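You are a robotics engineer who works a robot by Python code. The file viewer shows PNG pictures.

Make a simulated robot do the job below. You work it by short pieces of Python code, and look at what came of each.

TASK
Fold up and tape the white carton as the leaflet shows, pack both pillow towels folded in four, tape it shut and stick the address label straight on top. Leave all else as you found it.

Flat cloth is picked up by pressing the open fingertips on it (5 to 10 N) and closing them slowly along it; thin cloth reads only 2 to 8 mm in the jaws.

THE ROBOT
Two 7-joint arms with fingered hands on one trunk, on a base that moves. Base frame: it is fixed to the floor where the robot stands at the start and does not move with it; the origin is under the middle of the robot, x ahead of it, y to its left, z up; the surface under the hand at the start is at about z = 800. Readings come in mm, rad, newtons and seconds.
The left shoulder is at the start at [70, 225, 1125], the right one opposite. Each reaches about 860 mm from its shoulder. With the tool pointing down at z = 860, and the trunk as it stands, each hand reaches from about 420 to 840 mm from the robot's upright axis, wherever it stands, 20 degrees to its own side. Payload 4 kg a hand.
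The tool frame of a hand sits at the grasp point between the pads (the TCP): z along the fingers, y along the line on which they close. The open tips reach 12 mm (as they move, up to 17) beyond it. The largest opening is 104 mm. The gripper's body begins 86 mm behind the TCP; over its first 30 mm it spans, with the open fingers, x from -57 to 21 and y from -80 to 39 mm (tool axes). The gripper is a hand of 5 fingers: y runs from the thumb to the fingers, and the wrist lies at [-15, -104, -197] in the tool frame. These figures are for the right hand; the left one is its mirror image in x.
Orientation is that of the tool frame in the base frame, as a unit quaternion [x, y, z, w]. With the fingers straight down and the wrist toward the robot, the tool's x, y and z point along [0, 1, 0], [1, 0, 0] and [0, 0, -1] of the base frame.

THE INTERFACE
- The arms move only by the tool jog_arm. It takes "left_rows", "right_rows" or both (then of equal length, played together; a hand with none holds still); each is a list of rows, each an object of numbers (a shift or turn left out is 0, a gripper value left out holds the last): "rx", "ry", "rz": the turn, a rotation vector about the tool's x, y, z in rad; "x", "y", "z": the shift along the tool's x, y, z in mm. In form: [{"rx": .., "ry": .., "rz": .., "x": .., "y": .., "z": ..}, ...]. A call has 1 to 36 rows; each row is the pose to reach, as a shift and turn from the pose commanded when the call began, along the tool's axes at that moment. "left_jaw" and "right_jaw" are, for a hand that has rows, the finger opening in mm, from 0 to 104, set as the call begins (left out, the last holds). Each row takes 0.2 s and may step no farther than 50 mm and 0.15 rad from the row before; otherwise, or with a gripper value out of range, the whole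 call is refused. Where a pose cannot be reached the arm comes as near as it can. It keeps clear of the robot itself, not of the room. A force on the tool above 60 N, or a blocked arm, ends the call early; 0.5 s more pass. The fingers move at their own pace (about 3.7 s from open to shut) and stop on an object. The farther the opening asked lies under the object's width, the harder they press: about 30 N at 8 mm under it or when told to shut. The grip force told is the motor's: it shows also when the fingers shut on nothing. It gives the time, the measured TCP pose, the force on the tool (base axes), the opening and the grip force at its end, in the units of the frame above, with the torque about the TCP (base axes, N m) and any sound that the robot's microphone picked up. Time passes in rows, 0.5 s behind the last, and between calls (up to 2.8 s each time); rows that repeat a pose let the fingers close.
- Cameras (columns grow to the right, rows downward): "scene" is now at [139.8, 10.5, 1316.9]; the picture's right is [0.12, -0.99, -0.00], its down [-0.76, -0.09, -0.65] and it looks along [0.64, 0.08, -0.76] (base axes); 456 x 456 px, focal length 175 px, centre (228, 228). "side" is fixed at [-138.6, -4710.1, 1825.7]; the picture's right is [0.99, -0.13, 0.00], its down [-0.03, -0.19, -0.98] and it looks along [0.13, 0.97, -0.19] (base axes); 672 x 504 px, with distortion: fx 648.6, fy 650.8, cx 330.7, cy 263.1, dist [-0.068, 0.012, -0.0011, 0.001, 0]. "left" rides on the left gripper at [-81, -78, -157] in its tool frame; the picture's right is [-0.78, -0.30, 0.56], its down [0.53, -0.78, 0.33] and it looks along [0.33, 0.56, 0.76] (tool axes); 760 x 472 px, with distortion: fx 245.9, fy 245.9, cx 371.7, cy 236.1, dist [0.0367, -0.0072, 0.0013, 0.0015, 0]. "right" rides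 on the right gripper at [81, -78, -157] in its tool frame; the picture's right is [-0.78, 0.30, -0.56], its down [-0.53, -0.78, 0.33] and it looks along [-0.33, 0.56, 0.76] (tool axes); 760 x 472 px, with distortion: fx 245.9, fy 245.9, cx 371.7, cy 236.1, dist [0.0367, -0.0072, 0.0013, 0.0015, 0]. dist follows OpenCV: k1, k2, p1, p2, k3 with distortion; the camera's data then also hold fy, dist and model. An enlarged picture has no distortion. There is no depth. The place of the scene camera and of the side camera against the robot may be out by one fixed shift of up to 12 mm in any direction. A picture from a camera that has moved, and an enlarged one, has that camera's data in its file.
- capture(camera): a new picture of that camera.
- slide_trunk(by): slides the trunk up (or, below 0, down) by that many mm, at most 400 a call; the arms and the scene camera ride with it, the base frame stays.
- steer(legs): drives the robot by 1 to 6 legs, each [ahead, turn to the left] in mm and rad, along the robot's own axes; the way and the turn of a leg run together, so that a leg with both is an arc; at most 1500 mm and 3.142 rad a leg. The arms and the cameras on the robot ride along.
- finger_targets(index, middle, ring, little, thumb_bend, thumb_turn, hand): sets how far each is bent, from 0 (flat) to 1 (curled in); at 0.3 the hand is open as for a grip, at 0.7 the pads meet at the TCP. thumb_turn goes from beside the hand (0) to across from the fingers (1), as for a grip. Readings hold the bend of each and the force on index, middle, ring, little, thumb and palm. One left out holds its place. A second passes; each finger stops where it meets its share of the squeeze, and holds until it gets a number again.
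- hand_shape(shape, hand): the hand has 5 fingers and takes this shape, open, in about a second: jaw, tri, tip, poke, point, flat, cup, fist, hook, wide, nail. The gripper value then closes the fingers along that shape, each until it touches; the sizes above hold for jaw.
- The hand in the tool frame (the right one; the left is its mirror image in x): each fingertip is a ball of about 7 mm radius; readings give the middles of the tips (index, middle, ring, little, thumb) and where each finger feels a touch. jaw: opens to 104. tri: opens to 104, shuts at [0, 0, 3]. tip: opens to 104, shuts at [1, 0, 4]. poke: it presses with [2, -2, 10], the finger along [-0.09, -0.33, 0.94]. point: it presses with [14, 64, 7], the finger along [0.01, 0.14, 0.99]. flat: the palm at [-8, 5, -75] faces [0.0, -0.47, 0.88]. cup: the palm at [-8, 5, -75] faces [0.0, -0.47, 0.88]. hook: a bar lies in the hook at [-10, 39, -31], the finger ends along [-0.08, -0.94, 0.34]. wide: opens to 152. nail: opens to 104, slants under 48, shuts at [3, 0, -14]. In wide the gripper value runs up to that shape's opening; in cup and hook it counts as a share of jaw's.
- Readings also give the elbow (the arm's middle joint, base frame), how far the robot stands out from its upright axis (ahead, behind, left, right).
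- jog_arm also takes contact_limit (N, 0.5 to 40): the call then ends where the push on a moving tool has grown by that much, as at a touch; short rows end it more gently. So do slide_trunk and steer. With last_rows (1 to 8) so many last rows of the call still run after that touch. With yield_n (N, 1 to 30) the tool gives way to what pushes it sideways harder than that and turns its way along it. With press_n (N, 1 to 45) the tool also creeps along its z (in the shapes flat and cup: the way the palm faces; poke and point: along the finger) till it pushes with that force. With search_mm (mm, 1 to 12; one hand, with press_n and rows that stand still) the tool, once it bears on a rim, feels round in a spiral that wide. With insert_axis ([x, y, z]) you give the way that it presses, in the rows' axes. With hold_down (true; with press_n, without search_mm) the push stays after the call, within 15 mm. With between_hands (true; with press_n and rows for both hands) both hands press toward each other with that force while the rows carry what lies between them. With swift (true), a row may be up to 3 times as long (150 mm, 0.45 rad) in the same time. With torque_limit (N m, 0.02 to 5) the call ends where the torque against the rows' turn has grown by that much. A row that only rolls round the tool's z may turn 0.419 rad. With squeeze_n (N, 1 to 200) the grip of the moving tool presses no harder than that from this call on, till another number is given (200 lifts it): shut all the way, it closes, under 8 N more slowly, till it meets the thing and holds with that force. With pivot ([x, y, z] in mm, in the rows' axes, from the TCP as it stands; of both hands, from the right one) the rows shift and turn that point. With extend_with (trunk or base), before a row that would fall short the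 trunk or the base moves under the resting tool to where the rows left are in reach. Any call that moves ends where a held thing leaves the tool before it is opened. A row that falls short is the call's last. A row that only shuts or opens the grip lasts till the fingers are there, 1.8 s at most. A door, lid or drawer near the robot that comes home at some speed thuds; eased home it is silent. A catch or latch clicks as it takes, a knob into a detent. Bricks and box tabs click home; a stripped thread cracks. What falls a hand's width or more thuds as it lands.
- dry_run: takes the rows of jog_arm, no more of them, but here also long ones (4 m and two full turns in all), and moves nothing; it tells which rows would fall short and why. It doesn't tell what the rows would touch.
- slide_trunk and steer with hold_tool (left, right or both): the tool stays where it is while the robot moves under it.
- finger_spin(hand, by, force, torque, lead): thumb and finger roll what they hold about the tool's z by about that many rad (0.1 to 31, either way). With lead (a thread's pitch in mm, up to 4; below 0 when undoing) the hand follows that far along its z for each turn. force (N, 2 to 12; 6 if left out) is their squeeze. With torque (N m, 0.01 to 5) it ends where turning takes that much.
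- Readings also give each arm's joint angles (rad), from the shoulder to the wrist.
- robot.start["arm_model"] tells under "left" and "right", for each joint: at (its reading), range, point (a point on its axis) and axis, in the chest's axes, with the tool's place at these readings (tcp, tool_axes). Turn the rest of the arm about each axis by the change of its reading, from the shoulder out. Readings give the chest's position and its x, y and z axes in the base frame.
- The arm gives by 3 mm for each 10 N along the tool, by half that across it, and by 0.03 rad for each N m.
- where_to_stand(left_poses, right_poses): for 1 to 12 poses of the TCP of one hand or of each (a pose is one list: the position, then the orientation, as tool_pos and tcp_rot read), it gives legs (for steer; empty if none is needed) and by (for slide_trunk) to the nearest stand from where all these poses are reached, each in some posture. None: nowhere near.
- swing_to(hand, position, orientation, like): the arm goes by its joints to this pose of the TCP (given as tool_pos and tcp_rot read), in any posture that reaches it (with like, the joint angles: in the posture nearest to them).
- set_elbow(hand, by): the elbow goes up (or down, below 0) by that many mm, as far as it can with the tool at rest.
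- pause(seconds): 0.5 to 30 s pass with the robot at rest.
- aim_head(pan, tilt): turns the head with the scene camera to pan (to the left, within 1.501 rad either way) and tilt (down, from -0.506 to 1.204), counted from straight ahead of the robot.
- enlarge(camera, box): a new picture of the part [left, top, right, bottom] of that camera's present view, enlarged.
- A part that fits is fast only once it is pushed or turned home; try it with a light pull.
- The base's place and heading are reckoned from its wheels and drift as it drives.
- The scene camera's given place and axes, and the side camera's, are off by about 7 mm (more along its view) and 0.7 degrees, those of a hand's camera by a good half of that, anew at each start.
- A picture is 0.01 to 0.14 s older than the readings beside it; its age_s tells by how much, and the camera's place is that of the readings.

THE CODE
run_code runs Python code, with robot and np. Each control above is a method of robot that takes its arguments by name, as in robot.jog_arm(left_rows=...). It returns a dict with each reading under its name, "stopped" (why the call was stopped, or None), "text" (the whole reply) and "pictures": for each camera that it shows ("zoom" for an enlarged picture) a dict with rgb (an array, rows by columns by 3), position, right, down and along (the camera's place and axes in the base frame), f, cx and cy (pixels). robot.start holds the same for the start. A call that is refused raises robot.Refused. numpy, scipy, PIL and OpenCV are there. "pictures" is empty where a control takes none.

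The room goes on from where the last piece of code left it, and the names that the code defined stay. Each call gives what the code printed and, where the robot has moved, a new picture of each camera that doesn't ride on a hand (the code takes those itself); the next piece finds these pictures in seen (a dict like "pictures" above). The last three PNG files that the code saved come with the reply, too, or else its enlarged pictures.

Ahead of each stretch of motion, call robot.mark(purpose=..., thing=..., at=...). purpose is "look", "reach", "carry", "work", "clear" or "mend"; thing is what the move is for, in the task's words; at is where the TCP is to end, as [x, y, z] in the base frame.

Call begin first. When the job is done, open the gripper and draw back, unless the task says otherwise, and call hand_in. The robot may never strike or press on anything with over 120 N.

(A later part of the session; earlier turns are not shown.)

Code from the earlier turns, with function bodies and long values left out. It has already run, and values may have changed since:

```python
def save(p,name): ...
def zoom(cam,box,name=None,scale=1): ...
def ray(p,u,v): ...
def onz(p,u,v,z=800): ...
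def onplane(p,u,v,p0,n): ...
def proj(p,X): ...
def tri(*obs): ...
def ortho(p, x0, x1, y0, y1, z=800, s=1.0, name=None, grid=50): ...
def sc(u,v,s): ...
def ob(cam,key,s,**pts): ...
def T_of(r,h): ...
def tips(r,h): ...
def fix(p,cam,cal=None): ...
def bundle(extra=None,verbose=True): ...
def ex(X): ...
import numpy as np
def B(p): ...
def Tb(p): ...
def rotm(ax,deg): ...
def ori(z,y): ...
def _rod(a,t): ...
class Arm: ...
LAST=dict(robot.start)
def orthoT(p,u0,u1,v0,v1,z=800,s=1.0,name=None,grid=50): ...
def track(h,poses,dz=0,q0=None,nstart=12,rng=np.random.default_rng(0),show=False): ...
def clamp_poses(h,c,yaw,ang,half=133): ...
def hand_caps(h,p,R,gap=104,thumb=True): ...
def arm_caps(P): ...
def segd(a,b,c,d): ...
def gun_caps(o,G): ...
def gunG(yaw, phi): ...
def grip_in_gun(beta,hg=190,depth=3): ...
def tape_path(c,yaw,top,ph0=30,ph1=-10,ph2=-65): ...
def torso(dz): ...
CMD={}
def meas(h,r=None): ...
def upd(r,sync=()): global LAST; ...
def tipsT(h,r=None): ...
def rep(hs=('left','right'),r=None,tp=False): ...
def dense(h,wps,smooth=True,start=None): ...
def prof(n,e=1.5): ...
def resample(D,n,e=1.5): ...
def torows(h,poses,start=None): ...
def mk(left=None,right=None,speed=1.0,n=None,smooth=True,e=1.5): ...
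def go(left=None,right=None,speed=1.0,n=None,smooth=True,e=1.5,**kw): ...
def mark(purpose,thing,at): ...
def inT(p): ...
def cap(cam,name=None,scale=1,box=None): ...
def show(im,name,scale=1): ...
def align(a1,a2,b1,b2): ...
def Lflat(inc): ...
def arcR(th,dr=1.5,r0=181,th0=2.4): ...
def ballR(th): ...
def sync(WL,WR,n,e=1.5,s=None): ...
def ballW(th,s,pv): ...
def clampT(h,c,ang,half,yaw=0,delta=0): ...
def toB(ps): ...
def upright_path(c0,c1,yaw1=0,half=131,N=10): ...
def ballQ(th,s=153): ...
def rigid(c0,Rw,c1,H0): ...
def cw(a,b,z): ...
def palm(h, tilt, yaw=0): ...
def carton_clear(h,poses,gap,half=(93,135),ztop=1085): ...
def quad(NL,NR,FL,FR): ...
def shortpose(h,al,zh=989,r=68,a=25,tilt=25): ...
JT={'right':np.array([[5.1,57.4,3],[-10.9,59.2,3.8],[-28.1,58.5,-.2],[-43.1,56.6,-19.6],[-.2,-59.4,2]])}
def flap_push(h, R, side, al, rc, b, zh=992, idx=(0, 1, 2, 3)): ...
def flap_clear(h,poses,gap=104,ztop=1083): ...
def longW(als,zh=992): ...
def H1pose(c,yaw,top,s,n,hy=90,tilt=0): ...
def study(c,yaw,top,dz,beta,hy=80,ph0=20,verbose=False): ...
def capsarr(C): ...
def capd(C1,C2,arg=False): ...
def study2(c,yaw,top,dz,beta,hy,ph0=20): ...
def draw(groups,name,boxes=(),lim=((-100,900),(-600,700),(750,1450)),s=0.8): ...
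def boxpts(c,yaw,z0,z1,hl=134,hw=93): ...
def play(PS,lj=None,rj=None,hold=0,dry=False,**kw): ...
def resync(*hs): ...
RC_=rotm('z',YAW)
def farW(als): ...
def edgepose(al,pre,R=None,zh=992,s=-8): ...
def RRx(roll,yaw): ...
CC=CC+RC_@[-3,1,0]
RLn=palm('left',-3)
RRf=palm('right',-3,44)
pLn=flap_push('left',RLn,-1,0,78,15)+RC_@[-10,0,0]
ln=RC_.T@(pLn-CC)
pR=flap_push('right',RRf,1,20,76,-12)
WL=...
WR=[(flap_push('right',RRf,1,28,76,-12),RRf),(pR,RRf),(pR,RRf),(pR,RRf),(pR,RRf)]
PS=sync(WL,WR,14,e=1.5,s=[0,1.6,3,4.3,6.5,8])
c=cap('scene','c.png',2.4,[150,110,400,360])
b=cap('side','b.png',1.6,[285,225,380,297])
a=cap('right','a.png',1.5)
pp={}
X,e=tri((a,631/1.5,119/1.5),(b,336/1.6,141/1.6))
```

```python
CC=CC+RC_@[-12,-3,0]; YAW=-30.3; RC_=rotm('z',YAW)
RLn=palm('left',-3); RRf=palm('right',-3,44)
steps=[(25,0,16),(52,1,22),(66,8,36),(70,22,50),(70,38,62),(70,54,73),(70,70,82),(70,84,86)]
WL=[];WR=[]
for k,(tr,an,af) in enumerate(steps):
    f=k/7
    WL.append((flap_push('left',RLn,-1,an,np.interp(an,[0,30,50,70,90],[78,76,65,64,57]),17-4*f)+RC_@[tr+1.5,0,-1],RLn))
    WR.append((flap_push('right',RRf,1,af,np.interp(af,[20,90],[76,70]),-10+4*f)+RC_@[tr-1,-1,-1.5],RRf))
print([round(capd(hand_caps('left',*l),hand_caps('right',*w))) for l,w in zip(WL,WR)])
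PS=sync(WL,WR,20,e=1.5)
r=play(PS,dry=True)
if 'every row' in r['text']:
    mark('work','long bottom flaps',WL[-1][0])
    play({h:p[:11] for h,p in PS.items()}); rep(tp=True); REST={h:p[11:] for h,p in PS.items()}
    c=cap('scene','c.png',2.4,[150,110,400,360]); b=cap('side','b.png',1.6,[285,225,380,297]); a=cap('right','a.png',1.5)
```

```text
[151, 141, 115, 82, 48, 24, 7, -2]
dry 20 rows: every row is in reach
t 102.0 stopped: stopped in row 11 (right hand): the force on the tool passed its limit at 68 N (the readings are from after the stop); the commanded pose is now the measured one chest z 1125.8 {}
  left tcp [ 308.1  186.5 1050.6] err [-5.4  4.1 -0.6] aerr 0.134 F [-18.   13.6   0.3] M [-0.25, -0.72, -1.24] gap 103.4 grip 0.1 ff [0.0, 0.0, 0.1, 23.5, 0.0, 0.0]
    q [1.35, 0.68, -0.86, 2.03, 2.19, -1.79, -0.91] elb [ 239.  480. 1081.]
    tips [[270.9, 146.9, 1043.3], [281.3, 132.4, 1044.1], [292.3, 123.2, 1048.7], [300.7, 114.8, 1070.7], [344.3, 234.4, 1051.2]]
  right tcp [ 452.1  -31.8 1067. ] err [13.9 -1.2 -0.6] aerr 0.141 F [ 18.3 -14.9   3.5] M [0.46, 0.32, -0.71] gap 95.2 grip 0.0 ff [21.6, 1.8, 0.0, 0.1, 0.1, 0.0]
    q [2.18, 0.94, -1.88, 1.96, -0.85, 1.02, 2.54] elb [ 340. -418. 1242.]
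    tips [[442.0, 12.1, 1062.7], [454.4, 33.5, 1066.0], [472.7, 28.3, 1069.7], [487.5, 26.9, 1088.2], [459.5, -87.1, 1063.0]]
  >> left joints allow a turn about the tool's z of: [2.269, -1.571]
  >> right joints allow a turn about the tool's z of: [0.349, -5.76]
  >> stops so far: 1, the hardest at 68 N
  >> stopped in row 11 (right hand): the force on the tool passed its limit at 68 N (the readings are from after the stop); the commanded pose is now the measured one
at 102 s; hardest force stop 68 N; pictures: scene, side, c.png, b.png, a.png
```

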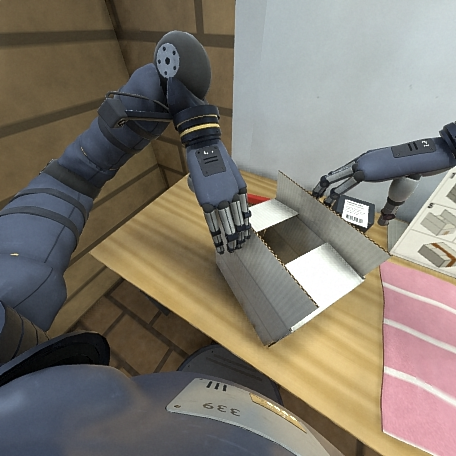

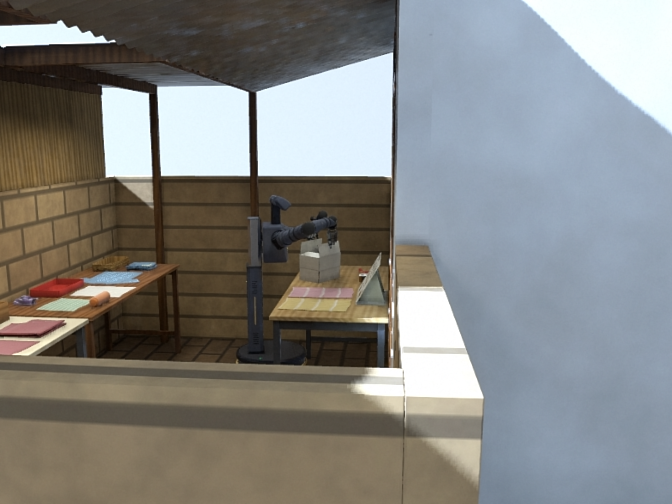

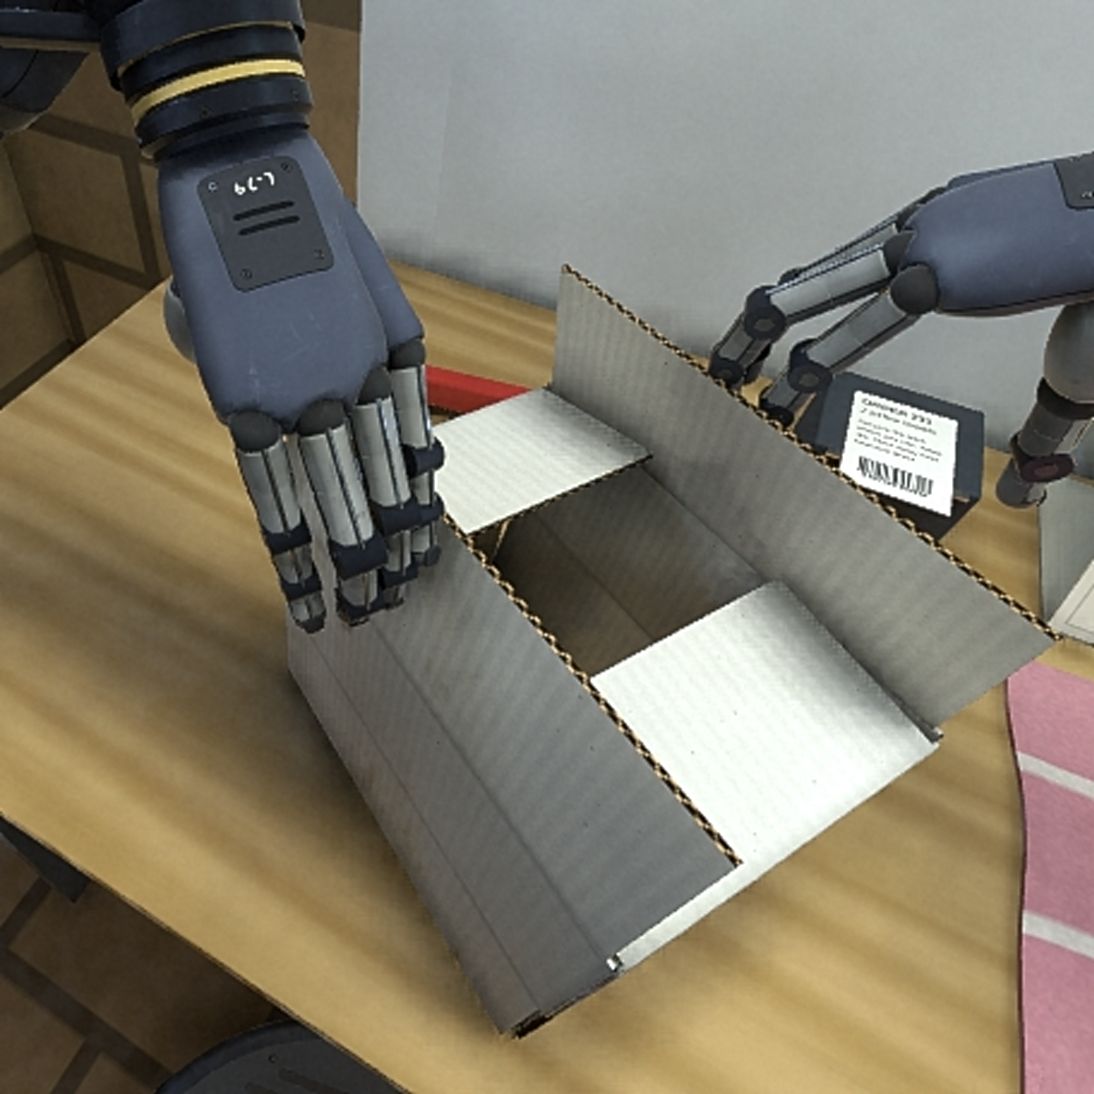

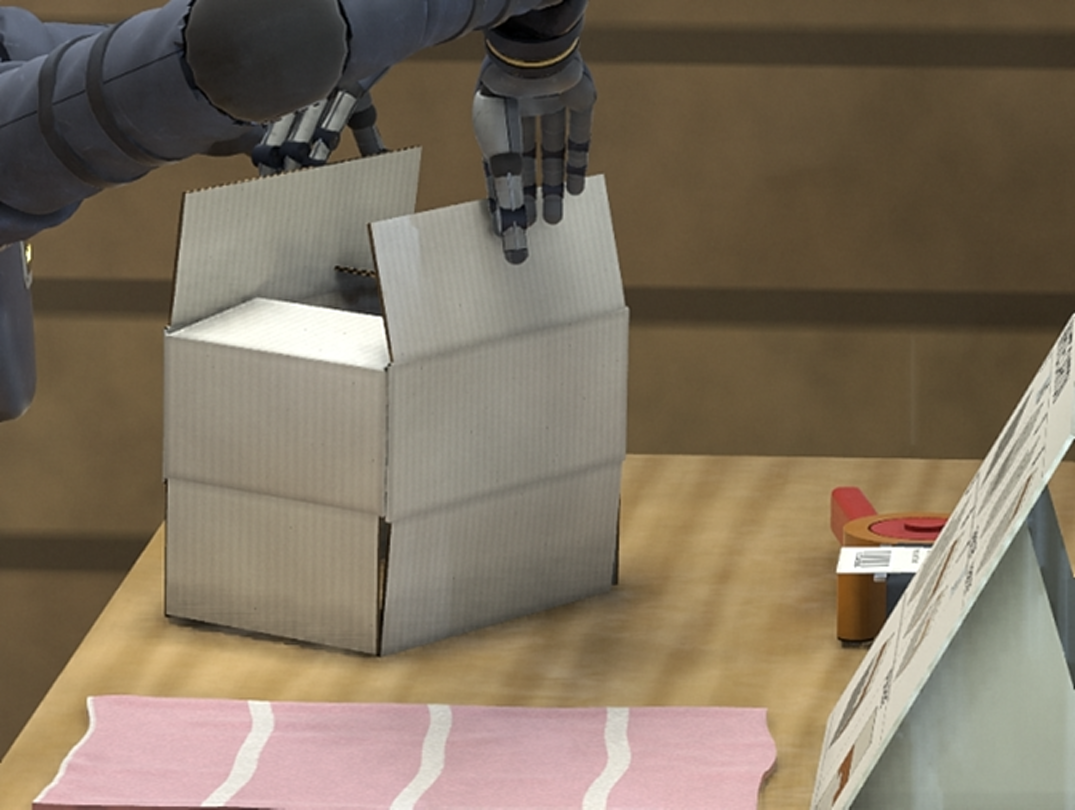

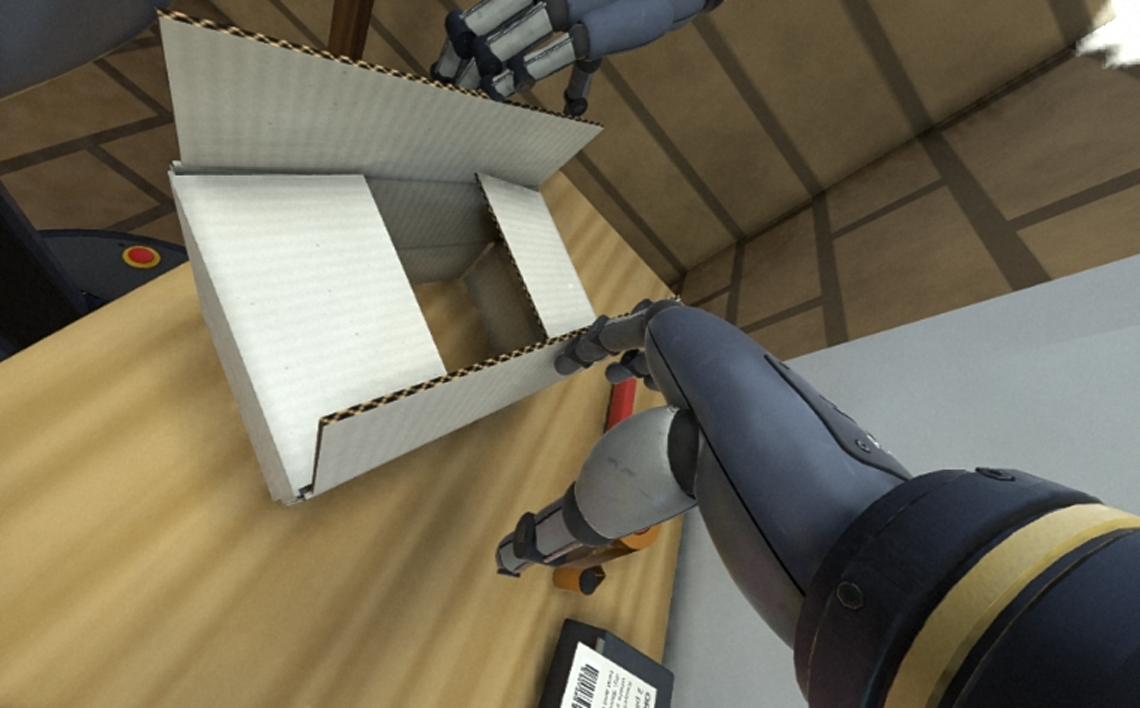

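```python
for h in CMD:
    p,R=meas(h); CMD[h]=(p-0.3*Tb(LAST[h+'_contact_force']),R)
pl,Rl=CMD['left']; pr,Rr_=CMD['right']
mark('mend','white carton',pl+RC_@[-30,0,55])
PS=sync([(pl+RC_@[-16,0,0],Rl),(pl+RC_@[-36,0,3],Rl),(pl+RC_@[-34,-20,58],RLn)],[(pr+RC_@[16,0,0],Rr_),(pr+RC_@[36,0,3],Rr_),(pr+RC_@[42,0,12],RRf)],9,e=1.5)
play(PS); rep(tp=True); resync()
c=cap('scene','c.png',2.4,[150,110,400,360]); b=cap('side','b.png',1.6,[285,225,380,297]); a=cap('right','a.png',1.5)
```

```text
t 104.2 stopped: None chest z 1126.3 {}
  left tcp [ 273.8  180.2 1109.7] err [-0.2 -2.2  1.2] aerr 0.057 F [-2.1  2.1 -2.6] M [-0.33, -0.11, 0.05] gap 103.4 grip 0.0 ff [0.1, 0.0, 0.1, 0.0, 0.0, 0.0]
    q [1.5, 0.68, -0.82, 2.06, 2.33, -1.77, -0.6] elb [ 242.  481. 1122.]
    tips [[243.1, 134.5, 1102.1], [256.4, 122.5, 1102.2], [271.0, 116.0, 1105.0], [285.3, 108.6, 1124.2], [301.2, 233.6, 1110.6]]
  right tcp [ 481.6  -47.7 1076.2] err [-1.2  0.8 -1.8] aerr 0.045 F [-0.2 -1.7 -0.7] M [0.46, 0.22, -0.04] gap 96.5 grip 0.1 ff [0.0, 0.1, 0.0, 0.1, 0.0, 0.1]
    q [2.13, 0.84, -1.85, 1.74, -0.76, 1.26, 2.32] elb [ 360. -392. 1246.]
    tips [[461.1, 2.3, 1069.5], [477.0, 7.5, 1067.9], [492.1, 13.5, 1072.1], [508.2, 17.5, 1090.2], [497.3, -101.4, 1077.1]]
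  >> left joints allow a turn about the tool's z of: [2.269, -4.363]
  >> right joints allow a turn about the tool's z of: [0.524, -5.585]
  >> stops so far: 1, the hardest at 68 N
at 104 s; pictures: scene, side, c.png, b.png, a.png
```

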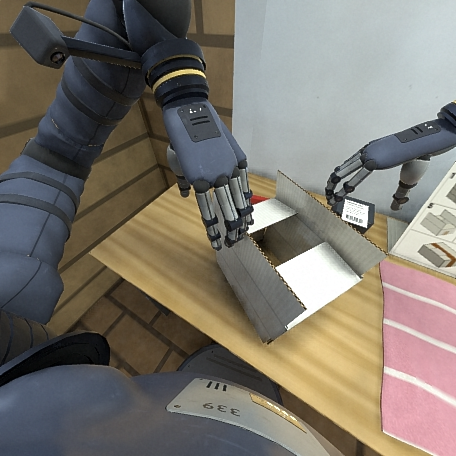

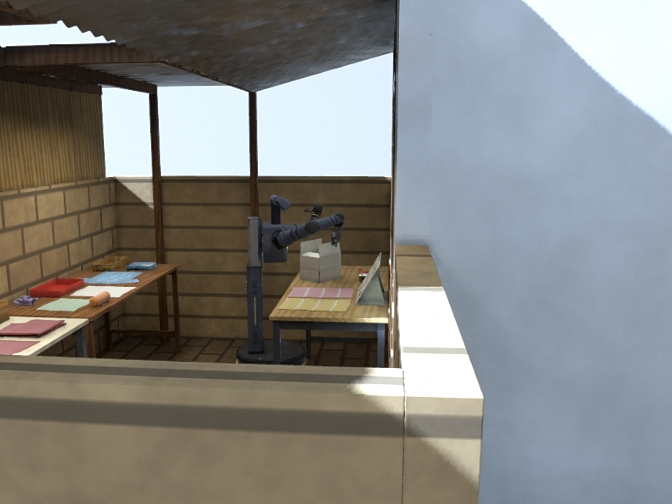

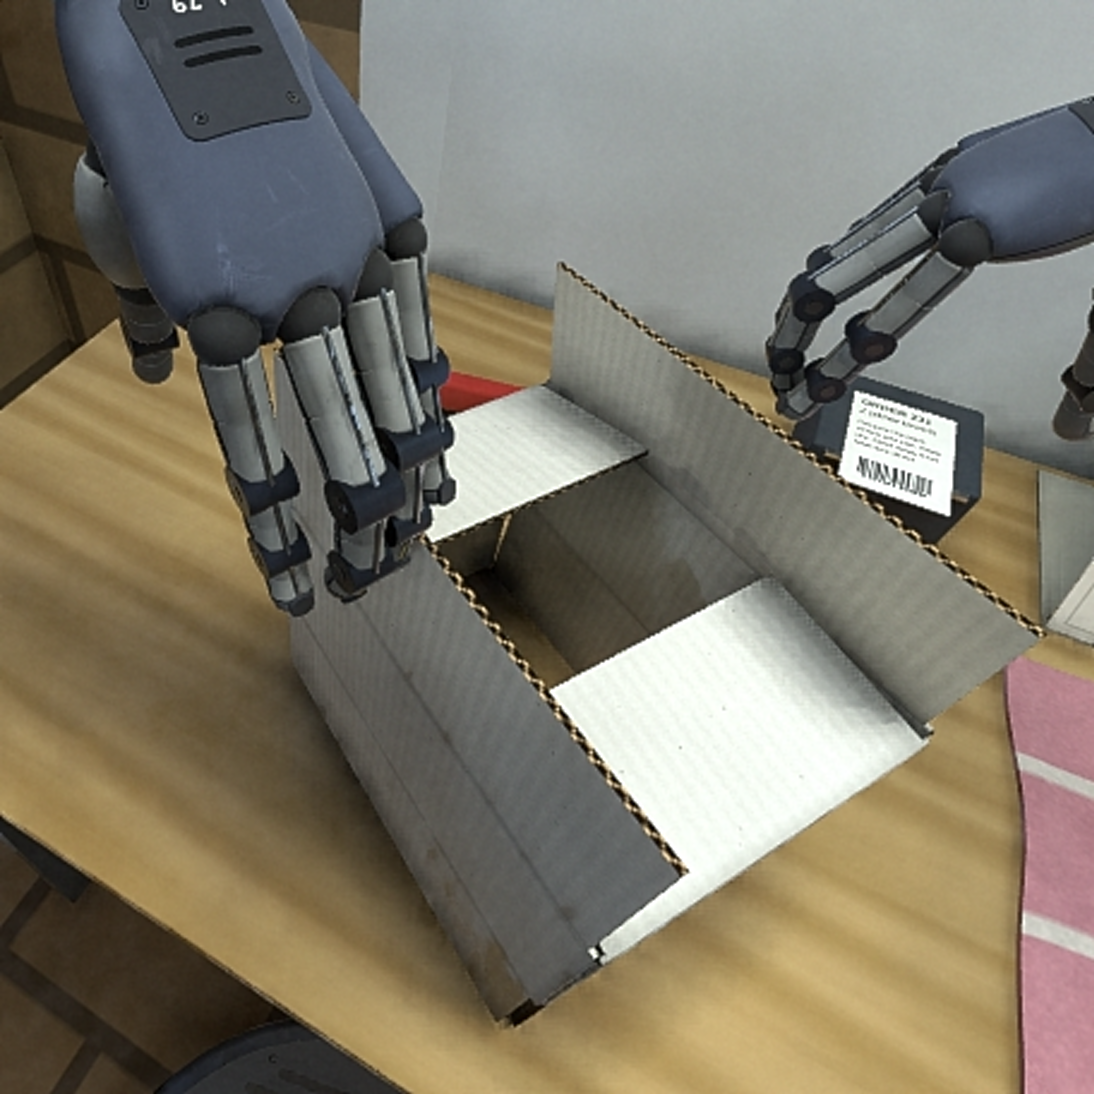

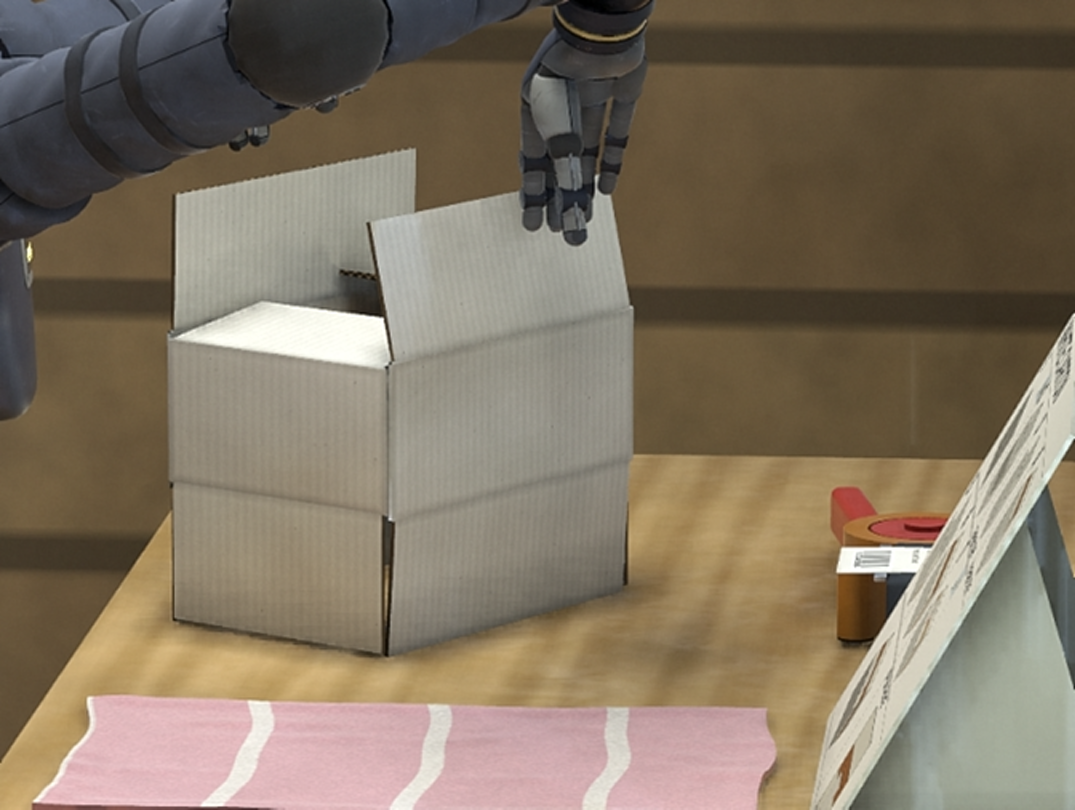

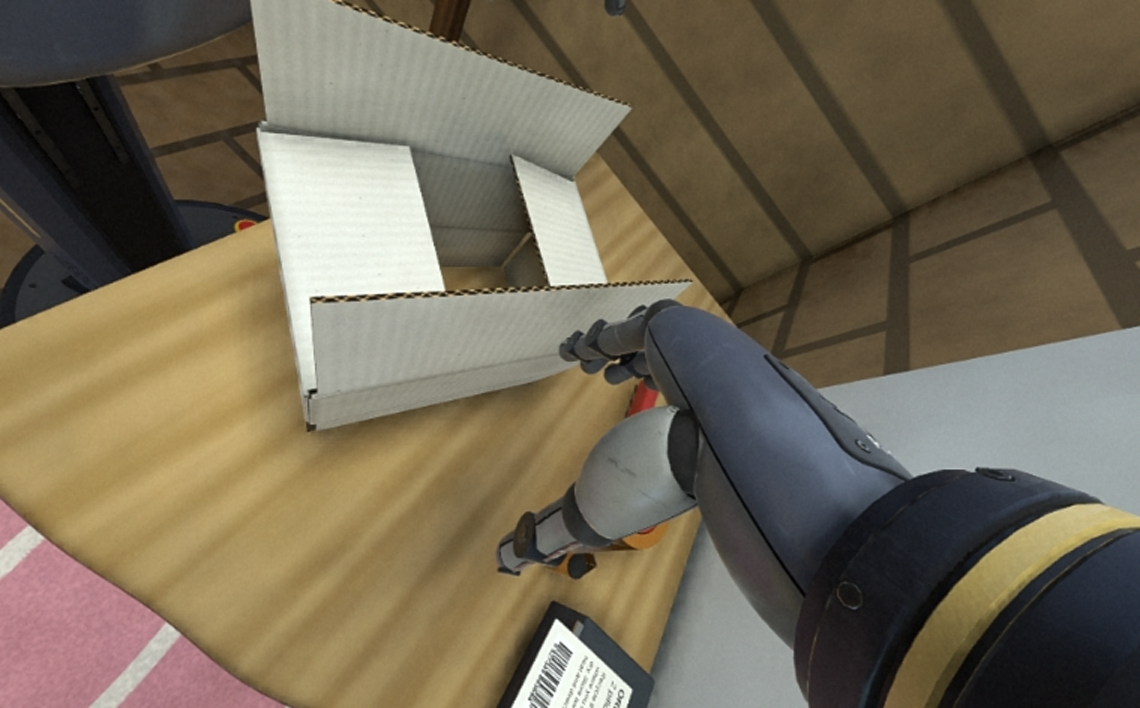

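```python
pp={}
for n,(u,v),(us,vs) in [('NR',(596,955),(169,333)),('FR',(930,733),(391,363)),('tFR',(1044,632),(368,223)),('FL',(552,385),(631,308)),('tNR',(686,873),(174,194))]:
    pp[n],e=tri((c,u/2.4,v/2.4),(b,us/1.6,vs/1.6)); print(n,pp[n],e,RC_.T@(pp[n]-CC))
X,e=tri((a,630/1.5,104/1.5),(b,415/1.6,149/1.6)); print('tNL',X,e,RC_.T@(X-CC))
cq=quad(pp['NR']+pp['FL']-pp['FR'],pp['NR'],pp['FL'],pp['FR']); print(cq)
```

```text
NR [228.1   2.1 991.6] [0.6, 0.6] [ -32.8 -125.8  991.6]
FR [381.7 -96.8 991.7] [0.8, 0.8] [ 149.7 -133.6  991.7]
tFR [ 367.2  -83.4 1080.4] [1.0, 1.0] [ 130.5 -129.4 1080.4]
FL [519.1 120.5 991. ] [1.3, 1.3] [158.8 123.3 991. ]
tNR [ 231.4    3.3 1082.7] [0.2, 0.2] [ -30.5 -123.  1082.7]
tNL [ 362.   223.7 1081.6] [4.3, 4.3] [ -29.   133.2 1081.6]
(array([373.6,  61.3, 991.3]), np.float64(257.0321772740335), np.float64(-32.31740628737363), np.float64(182.67394661643263), np.float64(-32.752445015477214))
at 104 s; pictures: none, as the robot has not moved
```

```python
YAW=-32.4; CC=np.array([373.6,61.3,0.]); RC_=rotm('z',YAW)
RLh=palm('left',0.3)
WL=[(cw(-80,12,1108),RLh),(cw(-58,0,1085),RLh),(cw(-58,0,1030),RLh),(cw(-58,0,990),RLh),(cw(-58,0,967),RLh)]
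pe,Re=edgepose(12,3,RRx(24,44)); pe=pe+RC_@[7,0,0]
WR=[(pe+RC_@[12,0,0],RRx(8,44)),(pe+RC_@[8,0,0],RRx(16,44)),(pe+RC_@[3,0,0],Re),(pe,Re),(pe,Re)]
PS=sync(WL,WR,15,e=1.5,s=[0,2.5,4.5,6.3,7.8,9])
print(flap_clear('left',PS['left']))
r=play(PS,dry=True)
if 'every row' in r['text']:
    mark('work','short bottom flaps',WL[-1][0])
    play(PS,lj=152); rep(tp=True)
    c=cap('scene','c.png',2.4,[150,110,400,360]); b=cap('side','b.png',1.6,[285,225,380,297]); a=cap('right','a.png',1.5)
```

```text
[19, 15, 14, 15, 15, 15, 16, 16, 14, 14, 10, 8, 8, 8, 7]
dry 15 rows: every row is in reach
t 107.7 stopped: None chest z 1126.6 {}
  left tcp [324.7  91.6 969.3] err [ 0.1 -0.8  2.3] aerr 0.010 F [-1.1  0.8  8.8] M [0.19, -0.25, 0.16] gap 151.9 grip 0.0 ff [0.0, 3.7, 0.0, 0.1, 3.1, 0.0]
    q [1.25, 0.5, -1.08, 2.01, 1.95, -1.55, -0.83] elb [ 273.  433. 1043.]
    tips [[276.0, 26.7, 983.9], [289.4, 15.3, 983.6], [303.4, 6.3, 987.3], [322.3, 1.3, 1008.3], [368.9, 162.6, 984.8]]
  right tcp [ 457.5  -46.4 1100.9] err [-0.2 -0.3  0. ] aerr 0.009 F [-0.6 -0.7 -0.1] M [0.32, 0.01, 0.13] gap 96.5 grip 0.0 ff [0.0, 0.0, 0.0, 0.0, 0.0, 0.0]
    q [2.39, 0.78, -1.91, 2.02, -1.08, 1.19, 2.65] elb [ 330. -385. 1303.]
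    tips [[446.3, 1.9, 1078.1], [462.2, 6.1, 1081.7], [475.4, 12.2, 1090.1], [484.2, 19.3, 1111.9], [465.9, -99.3, 1117.2]]
  >> left joints allow a turn about the tool's z of: [1.047, -1.571]
  >> right joints allow a turn about the tool's z of: [0.349, -5.76]
  >> stops so far: 1, the hardest at 68 N
at 108 s; pictures: scene, side, c.png, b.png, a.png
```

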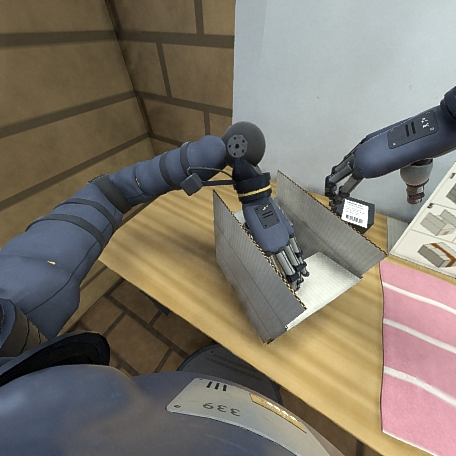

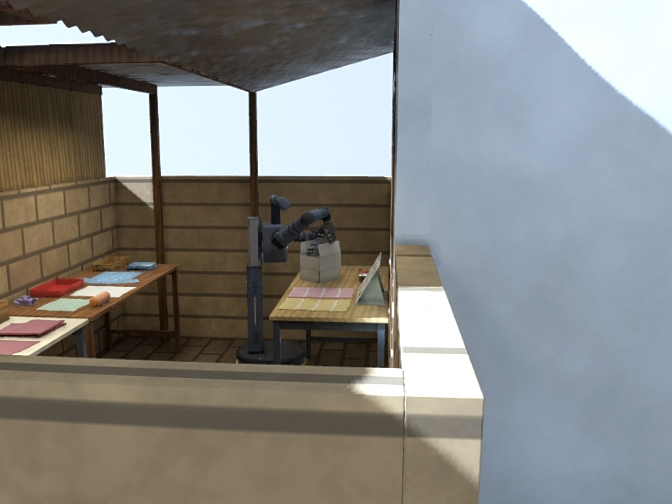

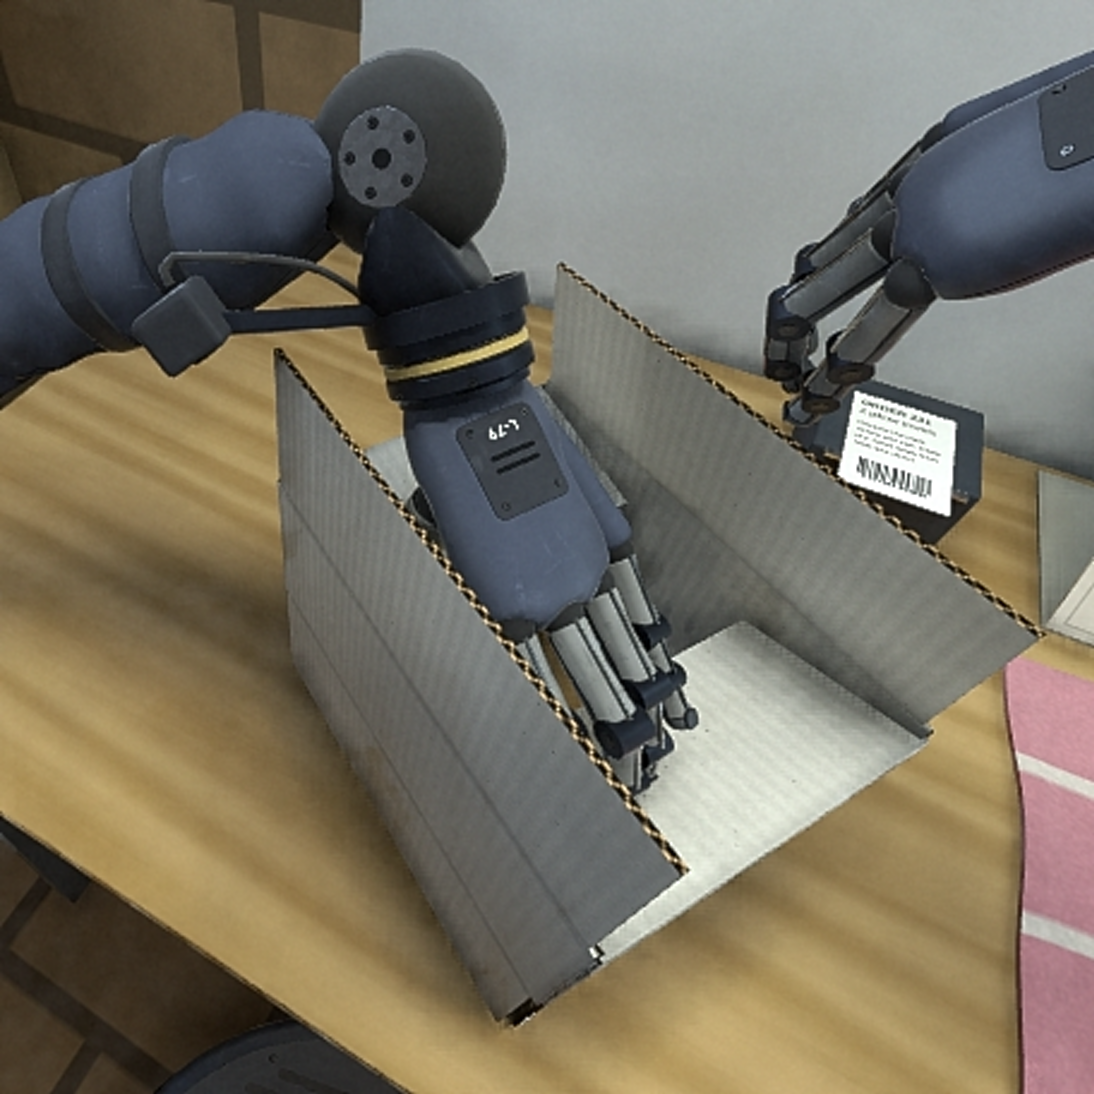

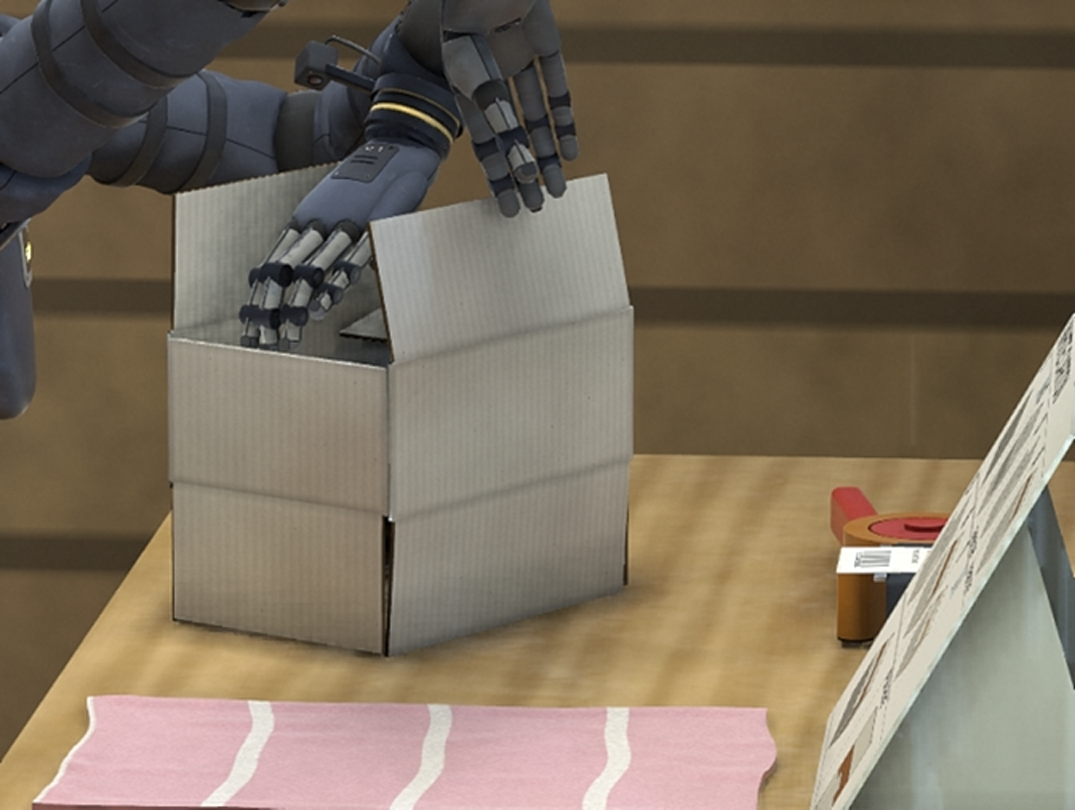

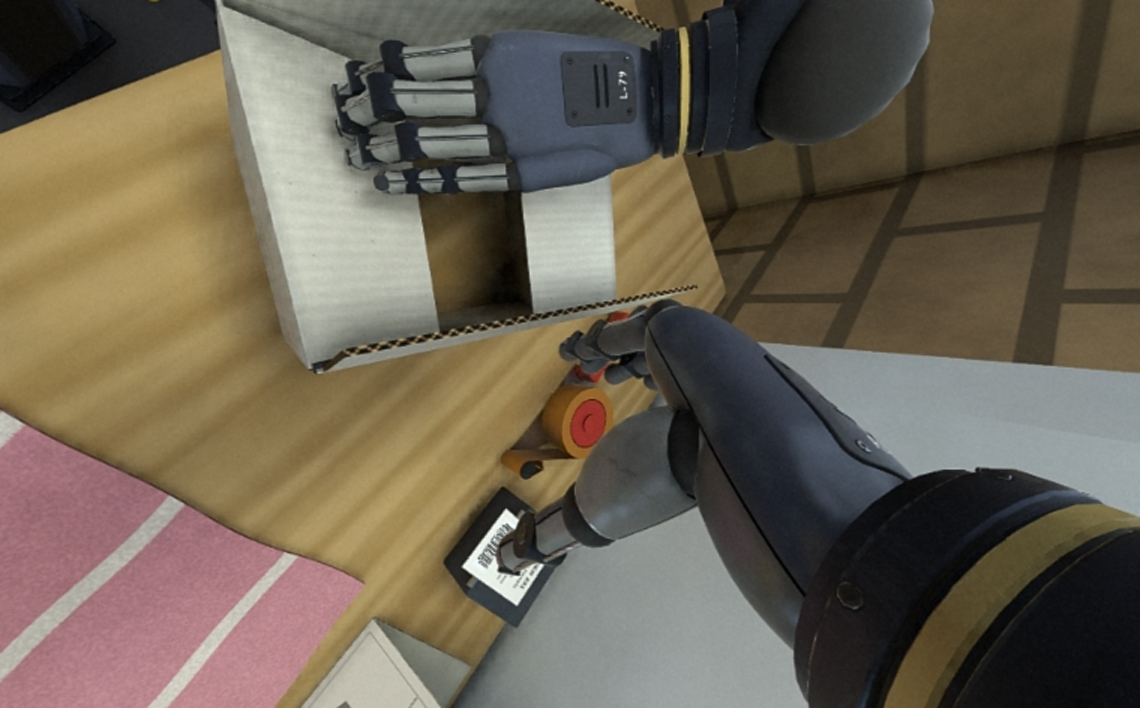

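```python
RRf=RRx(0,44)
WR=[edgepose(14,5,RRx(24,44)),edgepose(24,7,RRx(22,44)),edgepose(34,8,RRx(16,44)),edgepose(44,8,RRx(8,44)),(flap_push('right',RRf,1,58,76,-8)+[0,0,-2],RRf),(flap_push('right',RRf,1,70,74,-8)+[0,0,-2],RRf)]
print([RC_.T@(p+R@JT['right'][0]-CC) for p,R in WR],[round(capd(hand_caps('left',*CMD['left']),hand_caps('right',*w))) for w in WR])
PS=sync(None,WR,10,e=1.2)
r=play(PS,dry=True)
if 'every row' in r['text']:
    mark('work','long bottom flaps',WR[-1][0])
    play(PS,rj=104,contact_limit=14); rep(tp=True)
    c=cap('scene','c.png',2.4,[150,110,400,360]); b=cap('side','b.png',1.6,[285,225,380,297]); a=cap('right','a.png',1.5)
```

```text
[array([  81.3,   -8. , 1075.1]), array([  66. ,   -8. , 1068.5]), array([  51.7,   -8. , 1060.3]), array([  39. ,   -8. , 1050.8]), array([  30.7,   -9.1, 1040. ]), array([  22.2,  -10.6, 1026.4])] [63, 47, 33, 21, 15, 6]
dry 10 rows: every row is in reach
t 112.2 stopped: None chest z 1126.5 {}
  left tcp [324.   91.7 969.3] err [-0.6 -0.7  2.3] aerr 0.011 F [-3.8 -0.6  7.9] M [0.27, -0.3, 0.24] gap 151.6 grip 0.1 ff [0.1, 2.9, 0.0, 0.0, 3.5, 0.0]
    q [1.25, 0.5, -1.08, 2.01, 1.95, -1.55, -0.82] elb [ 273.  433. 1043.]
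    tips [[275.4, 26.6, 983.6], [289.2, 15.4, 983.9], [302.8, 6.3, 987.0], [321.6, 1.2, 1008.0], [369.4, 163.1, 984.0]]
  right tcp [ 403.3  -14.2 1034.8] err [0.1 0.4 2.4] aerr 0.014 F [ 3.9 -0.1  6.1] M [0.52, 0.38, -0.04] gap 101.2 grip 0.0 ff [5.2, 0.1, 0.0, 0.0, 0.0, 0.0]
    q [2.15, 0.88, -1.89, 2.1, -0.92, 0.98, 2.65] elb [ 352. -404. 1245.]
    tips [[387.5, 33.5, 1027.4], [402.8, 46.0, 1028.0], [418.1, 49.4, 1031.0], [434.5, 50.8, 1051.3], [414.6, -73.3, 1035.4]]
  >> right joints allow a turn about the tool's z of: [0.349, -5.934]
  >> stops so far: 1, the hardest at 68 N
at 112 s; pictures: scene, side, c.png, b.png, a.png
```

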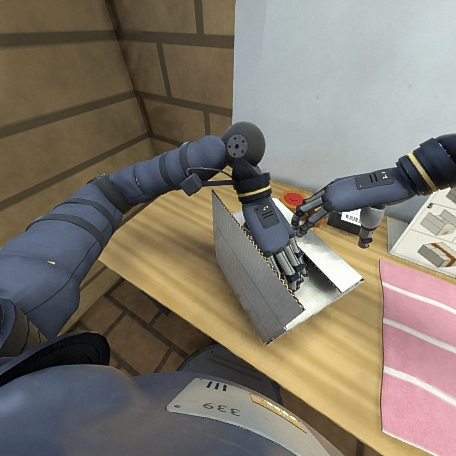

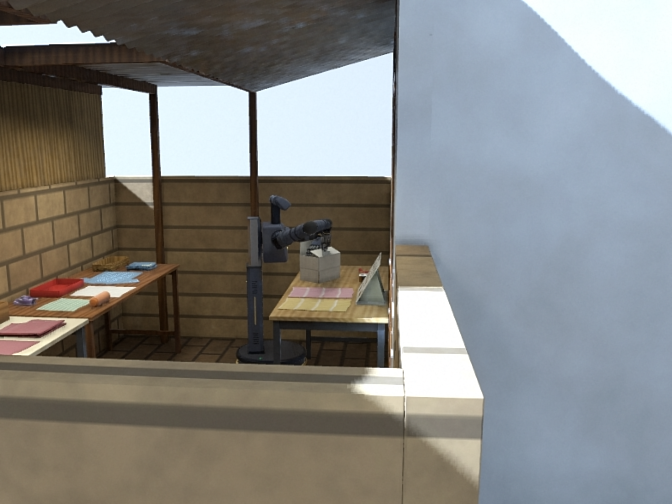

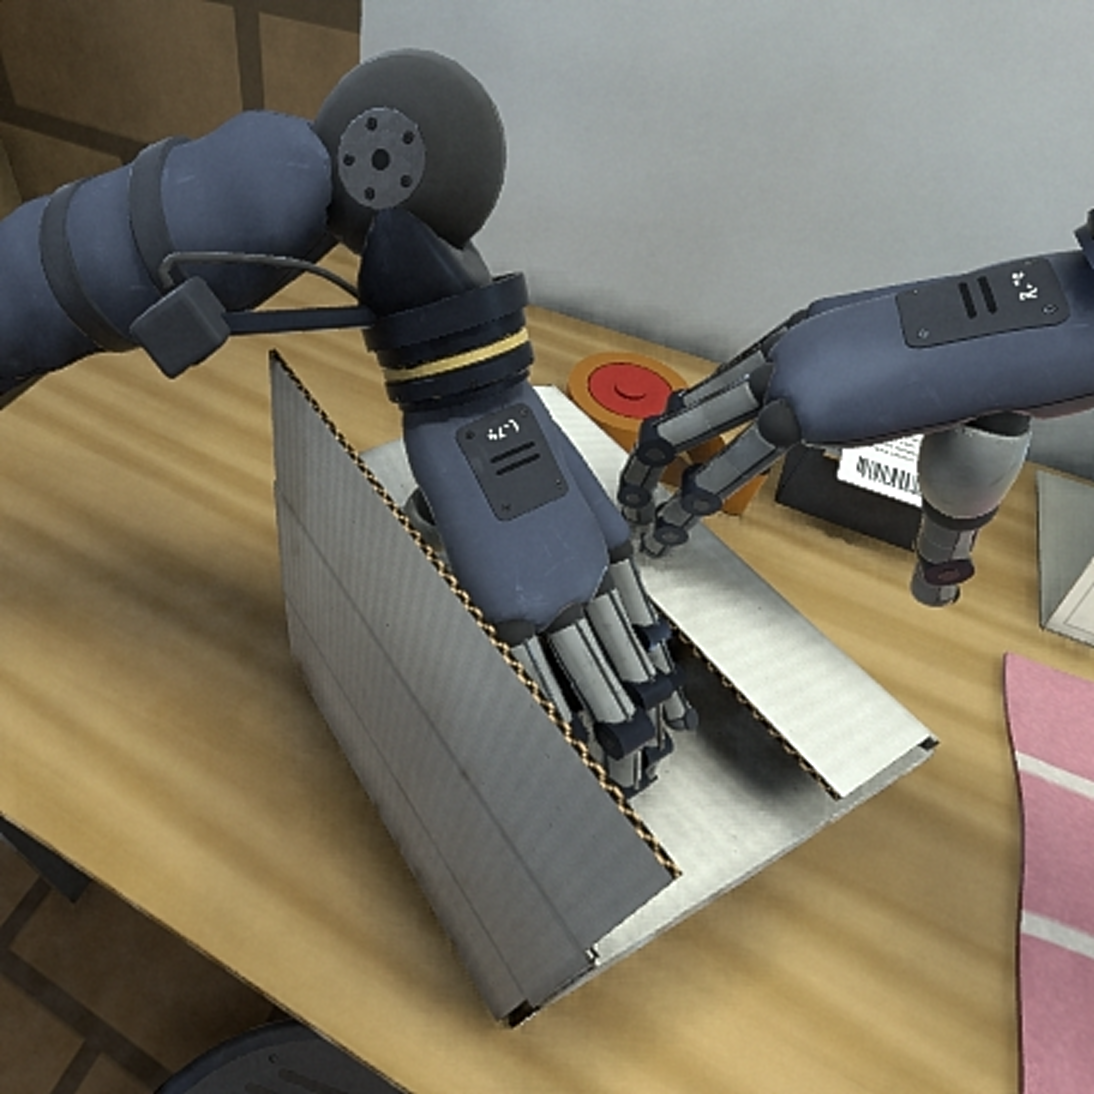

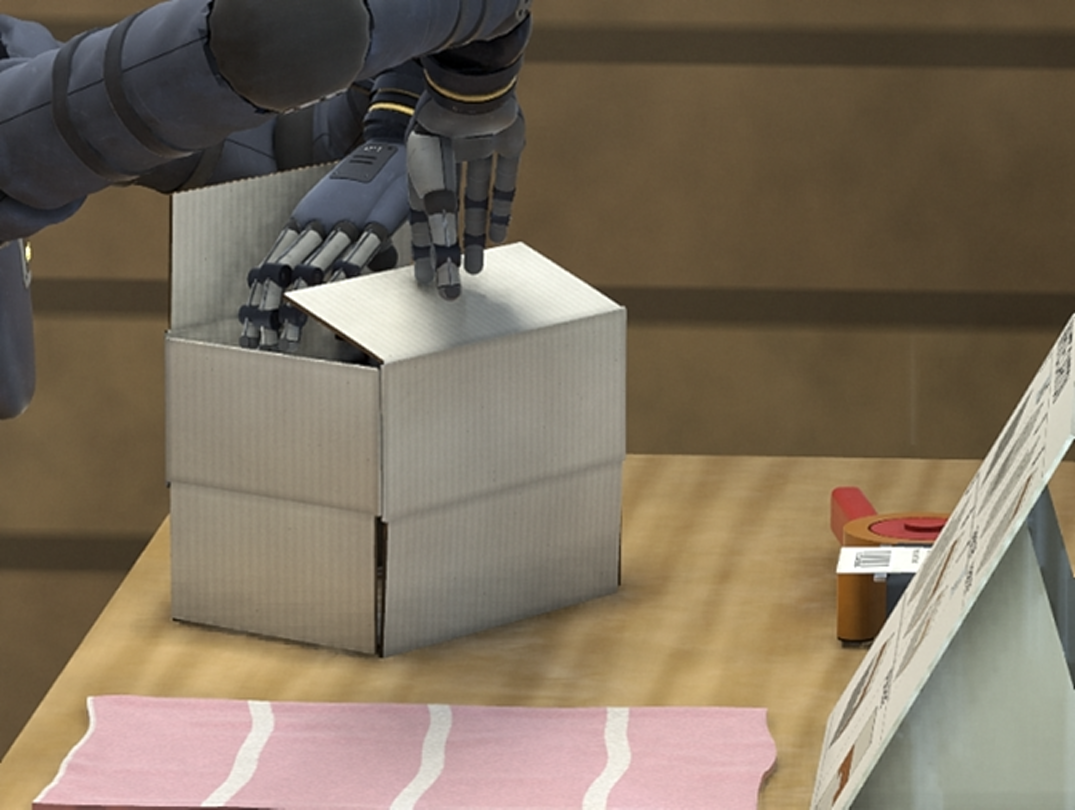

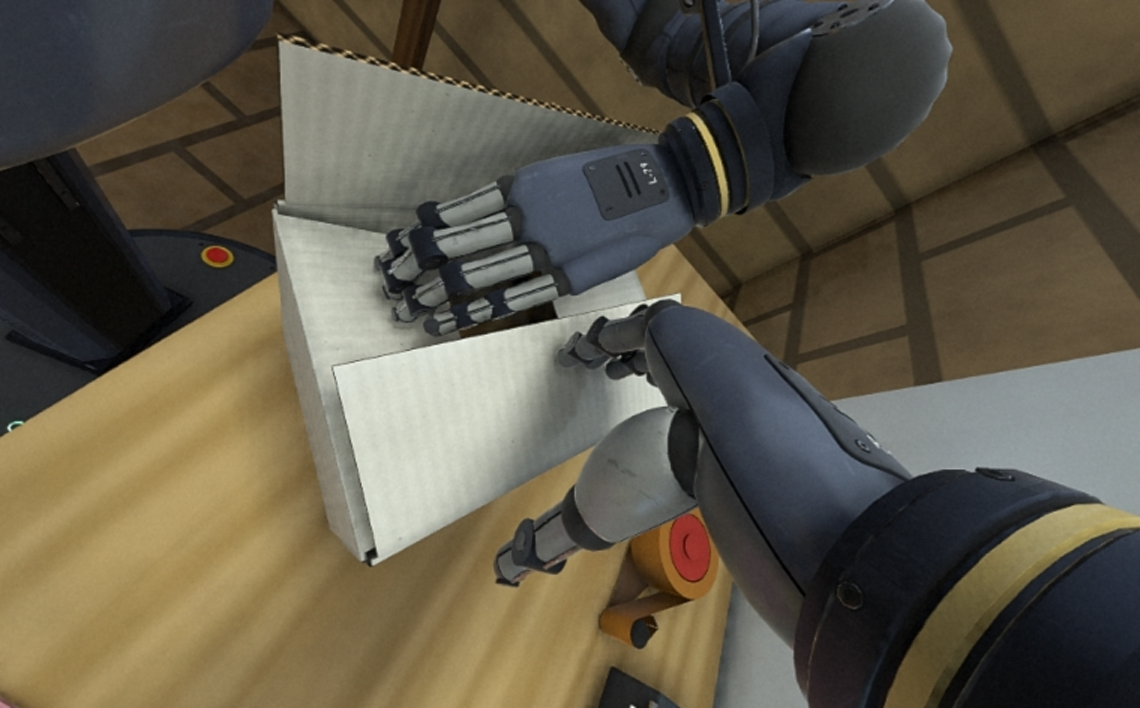

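```python
import inspect,time
rep(tp=True)
ps=cap('scene','a.png',2.4,[150,110,400,360])
pl=cap('left','b.png',1.5)
pr=cap('right','c.png',1.5)
print(JT, CC, YAW)
```

```text
t 112.2 stopped: None chest z 1126.5 {}
  left tcp [324.   91.7 969.3] err [-0.6 -0.7  2.3] aerr 0.011 F [-3.8 -0.6  7.9] M [0.27, -0.3, 0.24] gap 151.6 grip 0.1 ff [0.1, 2.9, 0.0, 0.0, 3.5, 0.0]
    q [1.25, 0.5, -1.08, 2.01, 1.95, -1.55, -0.82] elb [ 273.  433. 1043.]
    tips [[275.4, 26.6, 983.6], [289.2, 15.4, 983.9], [302.8, 6.3, 987.0], [321.6, 1.2, 1008.0], [369.4, 163.1, 984.0]]
  right tcp [ 403.3  -14.2 1034.8] err [0.1 0.4 2.4] aerr 0.014 F [ 3.9 -0.1  6.1] M [0.52, 0.38, -0.04] gap 101.2 grip 0.0 ff [5.2, 0.1, 0.0, 0.0, 0.0, 0.0]
    q [2.15, 0.88, -1.89, 2.1, -0.92, 0.98, 2.65] elb [ 352. -404. 1245.]
    tips [[387.5, 33.5, 1027.4], [402.8, 46.0, 1028.0], [418.1, 49.4, 1031.0], [434.5, 50.8, 1051.3], [414.6, -73.3, 1035.4]]
  >> right joints allow a turn about the tool's z of: [0.349, -5.934]
  >> stops so far: 1, the hardest at 68 N
{'right': array([[  5.1,  57.4,   3. ],
       [-10.9,  59.2,   3.8],
       [-28.1,  58.5,  -0.2],
       [-43.1,  56.6, -19.6],
       [ -0.2, -59.4,   2. ]]), 'left': array([[ -5.1,  57.4,   3. ],
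       [ 10.9,  59.2,   3.8],
       [ 28.1,  58.5,  -0.2],
       [ 43.1,  56.6, -19.6],
       [  0.2, -59.4,   2. ]])} [373.6  61.3   0. ] -32.4
at 112 s; pictures: a.png, b.png, c.png
```

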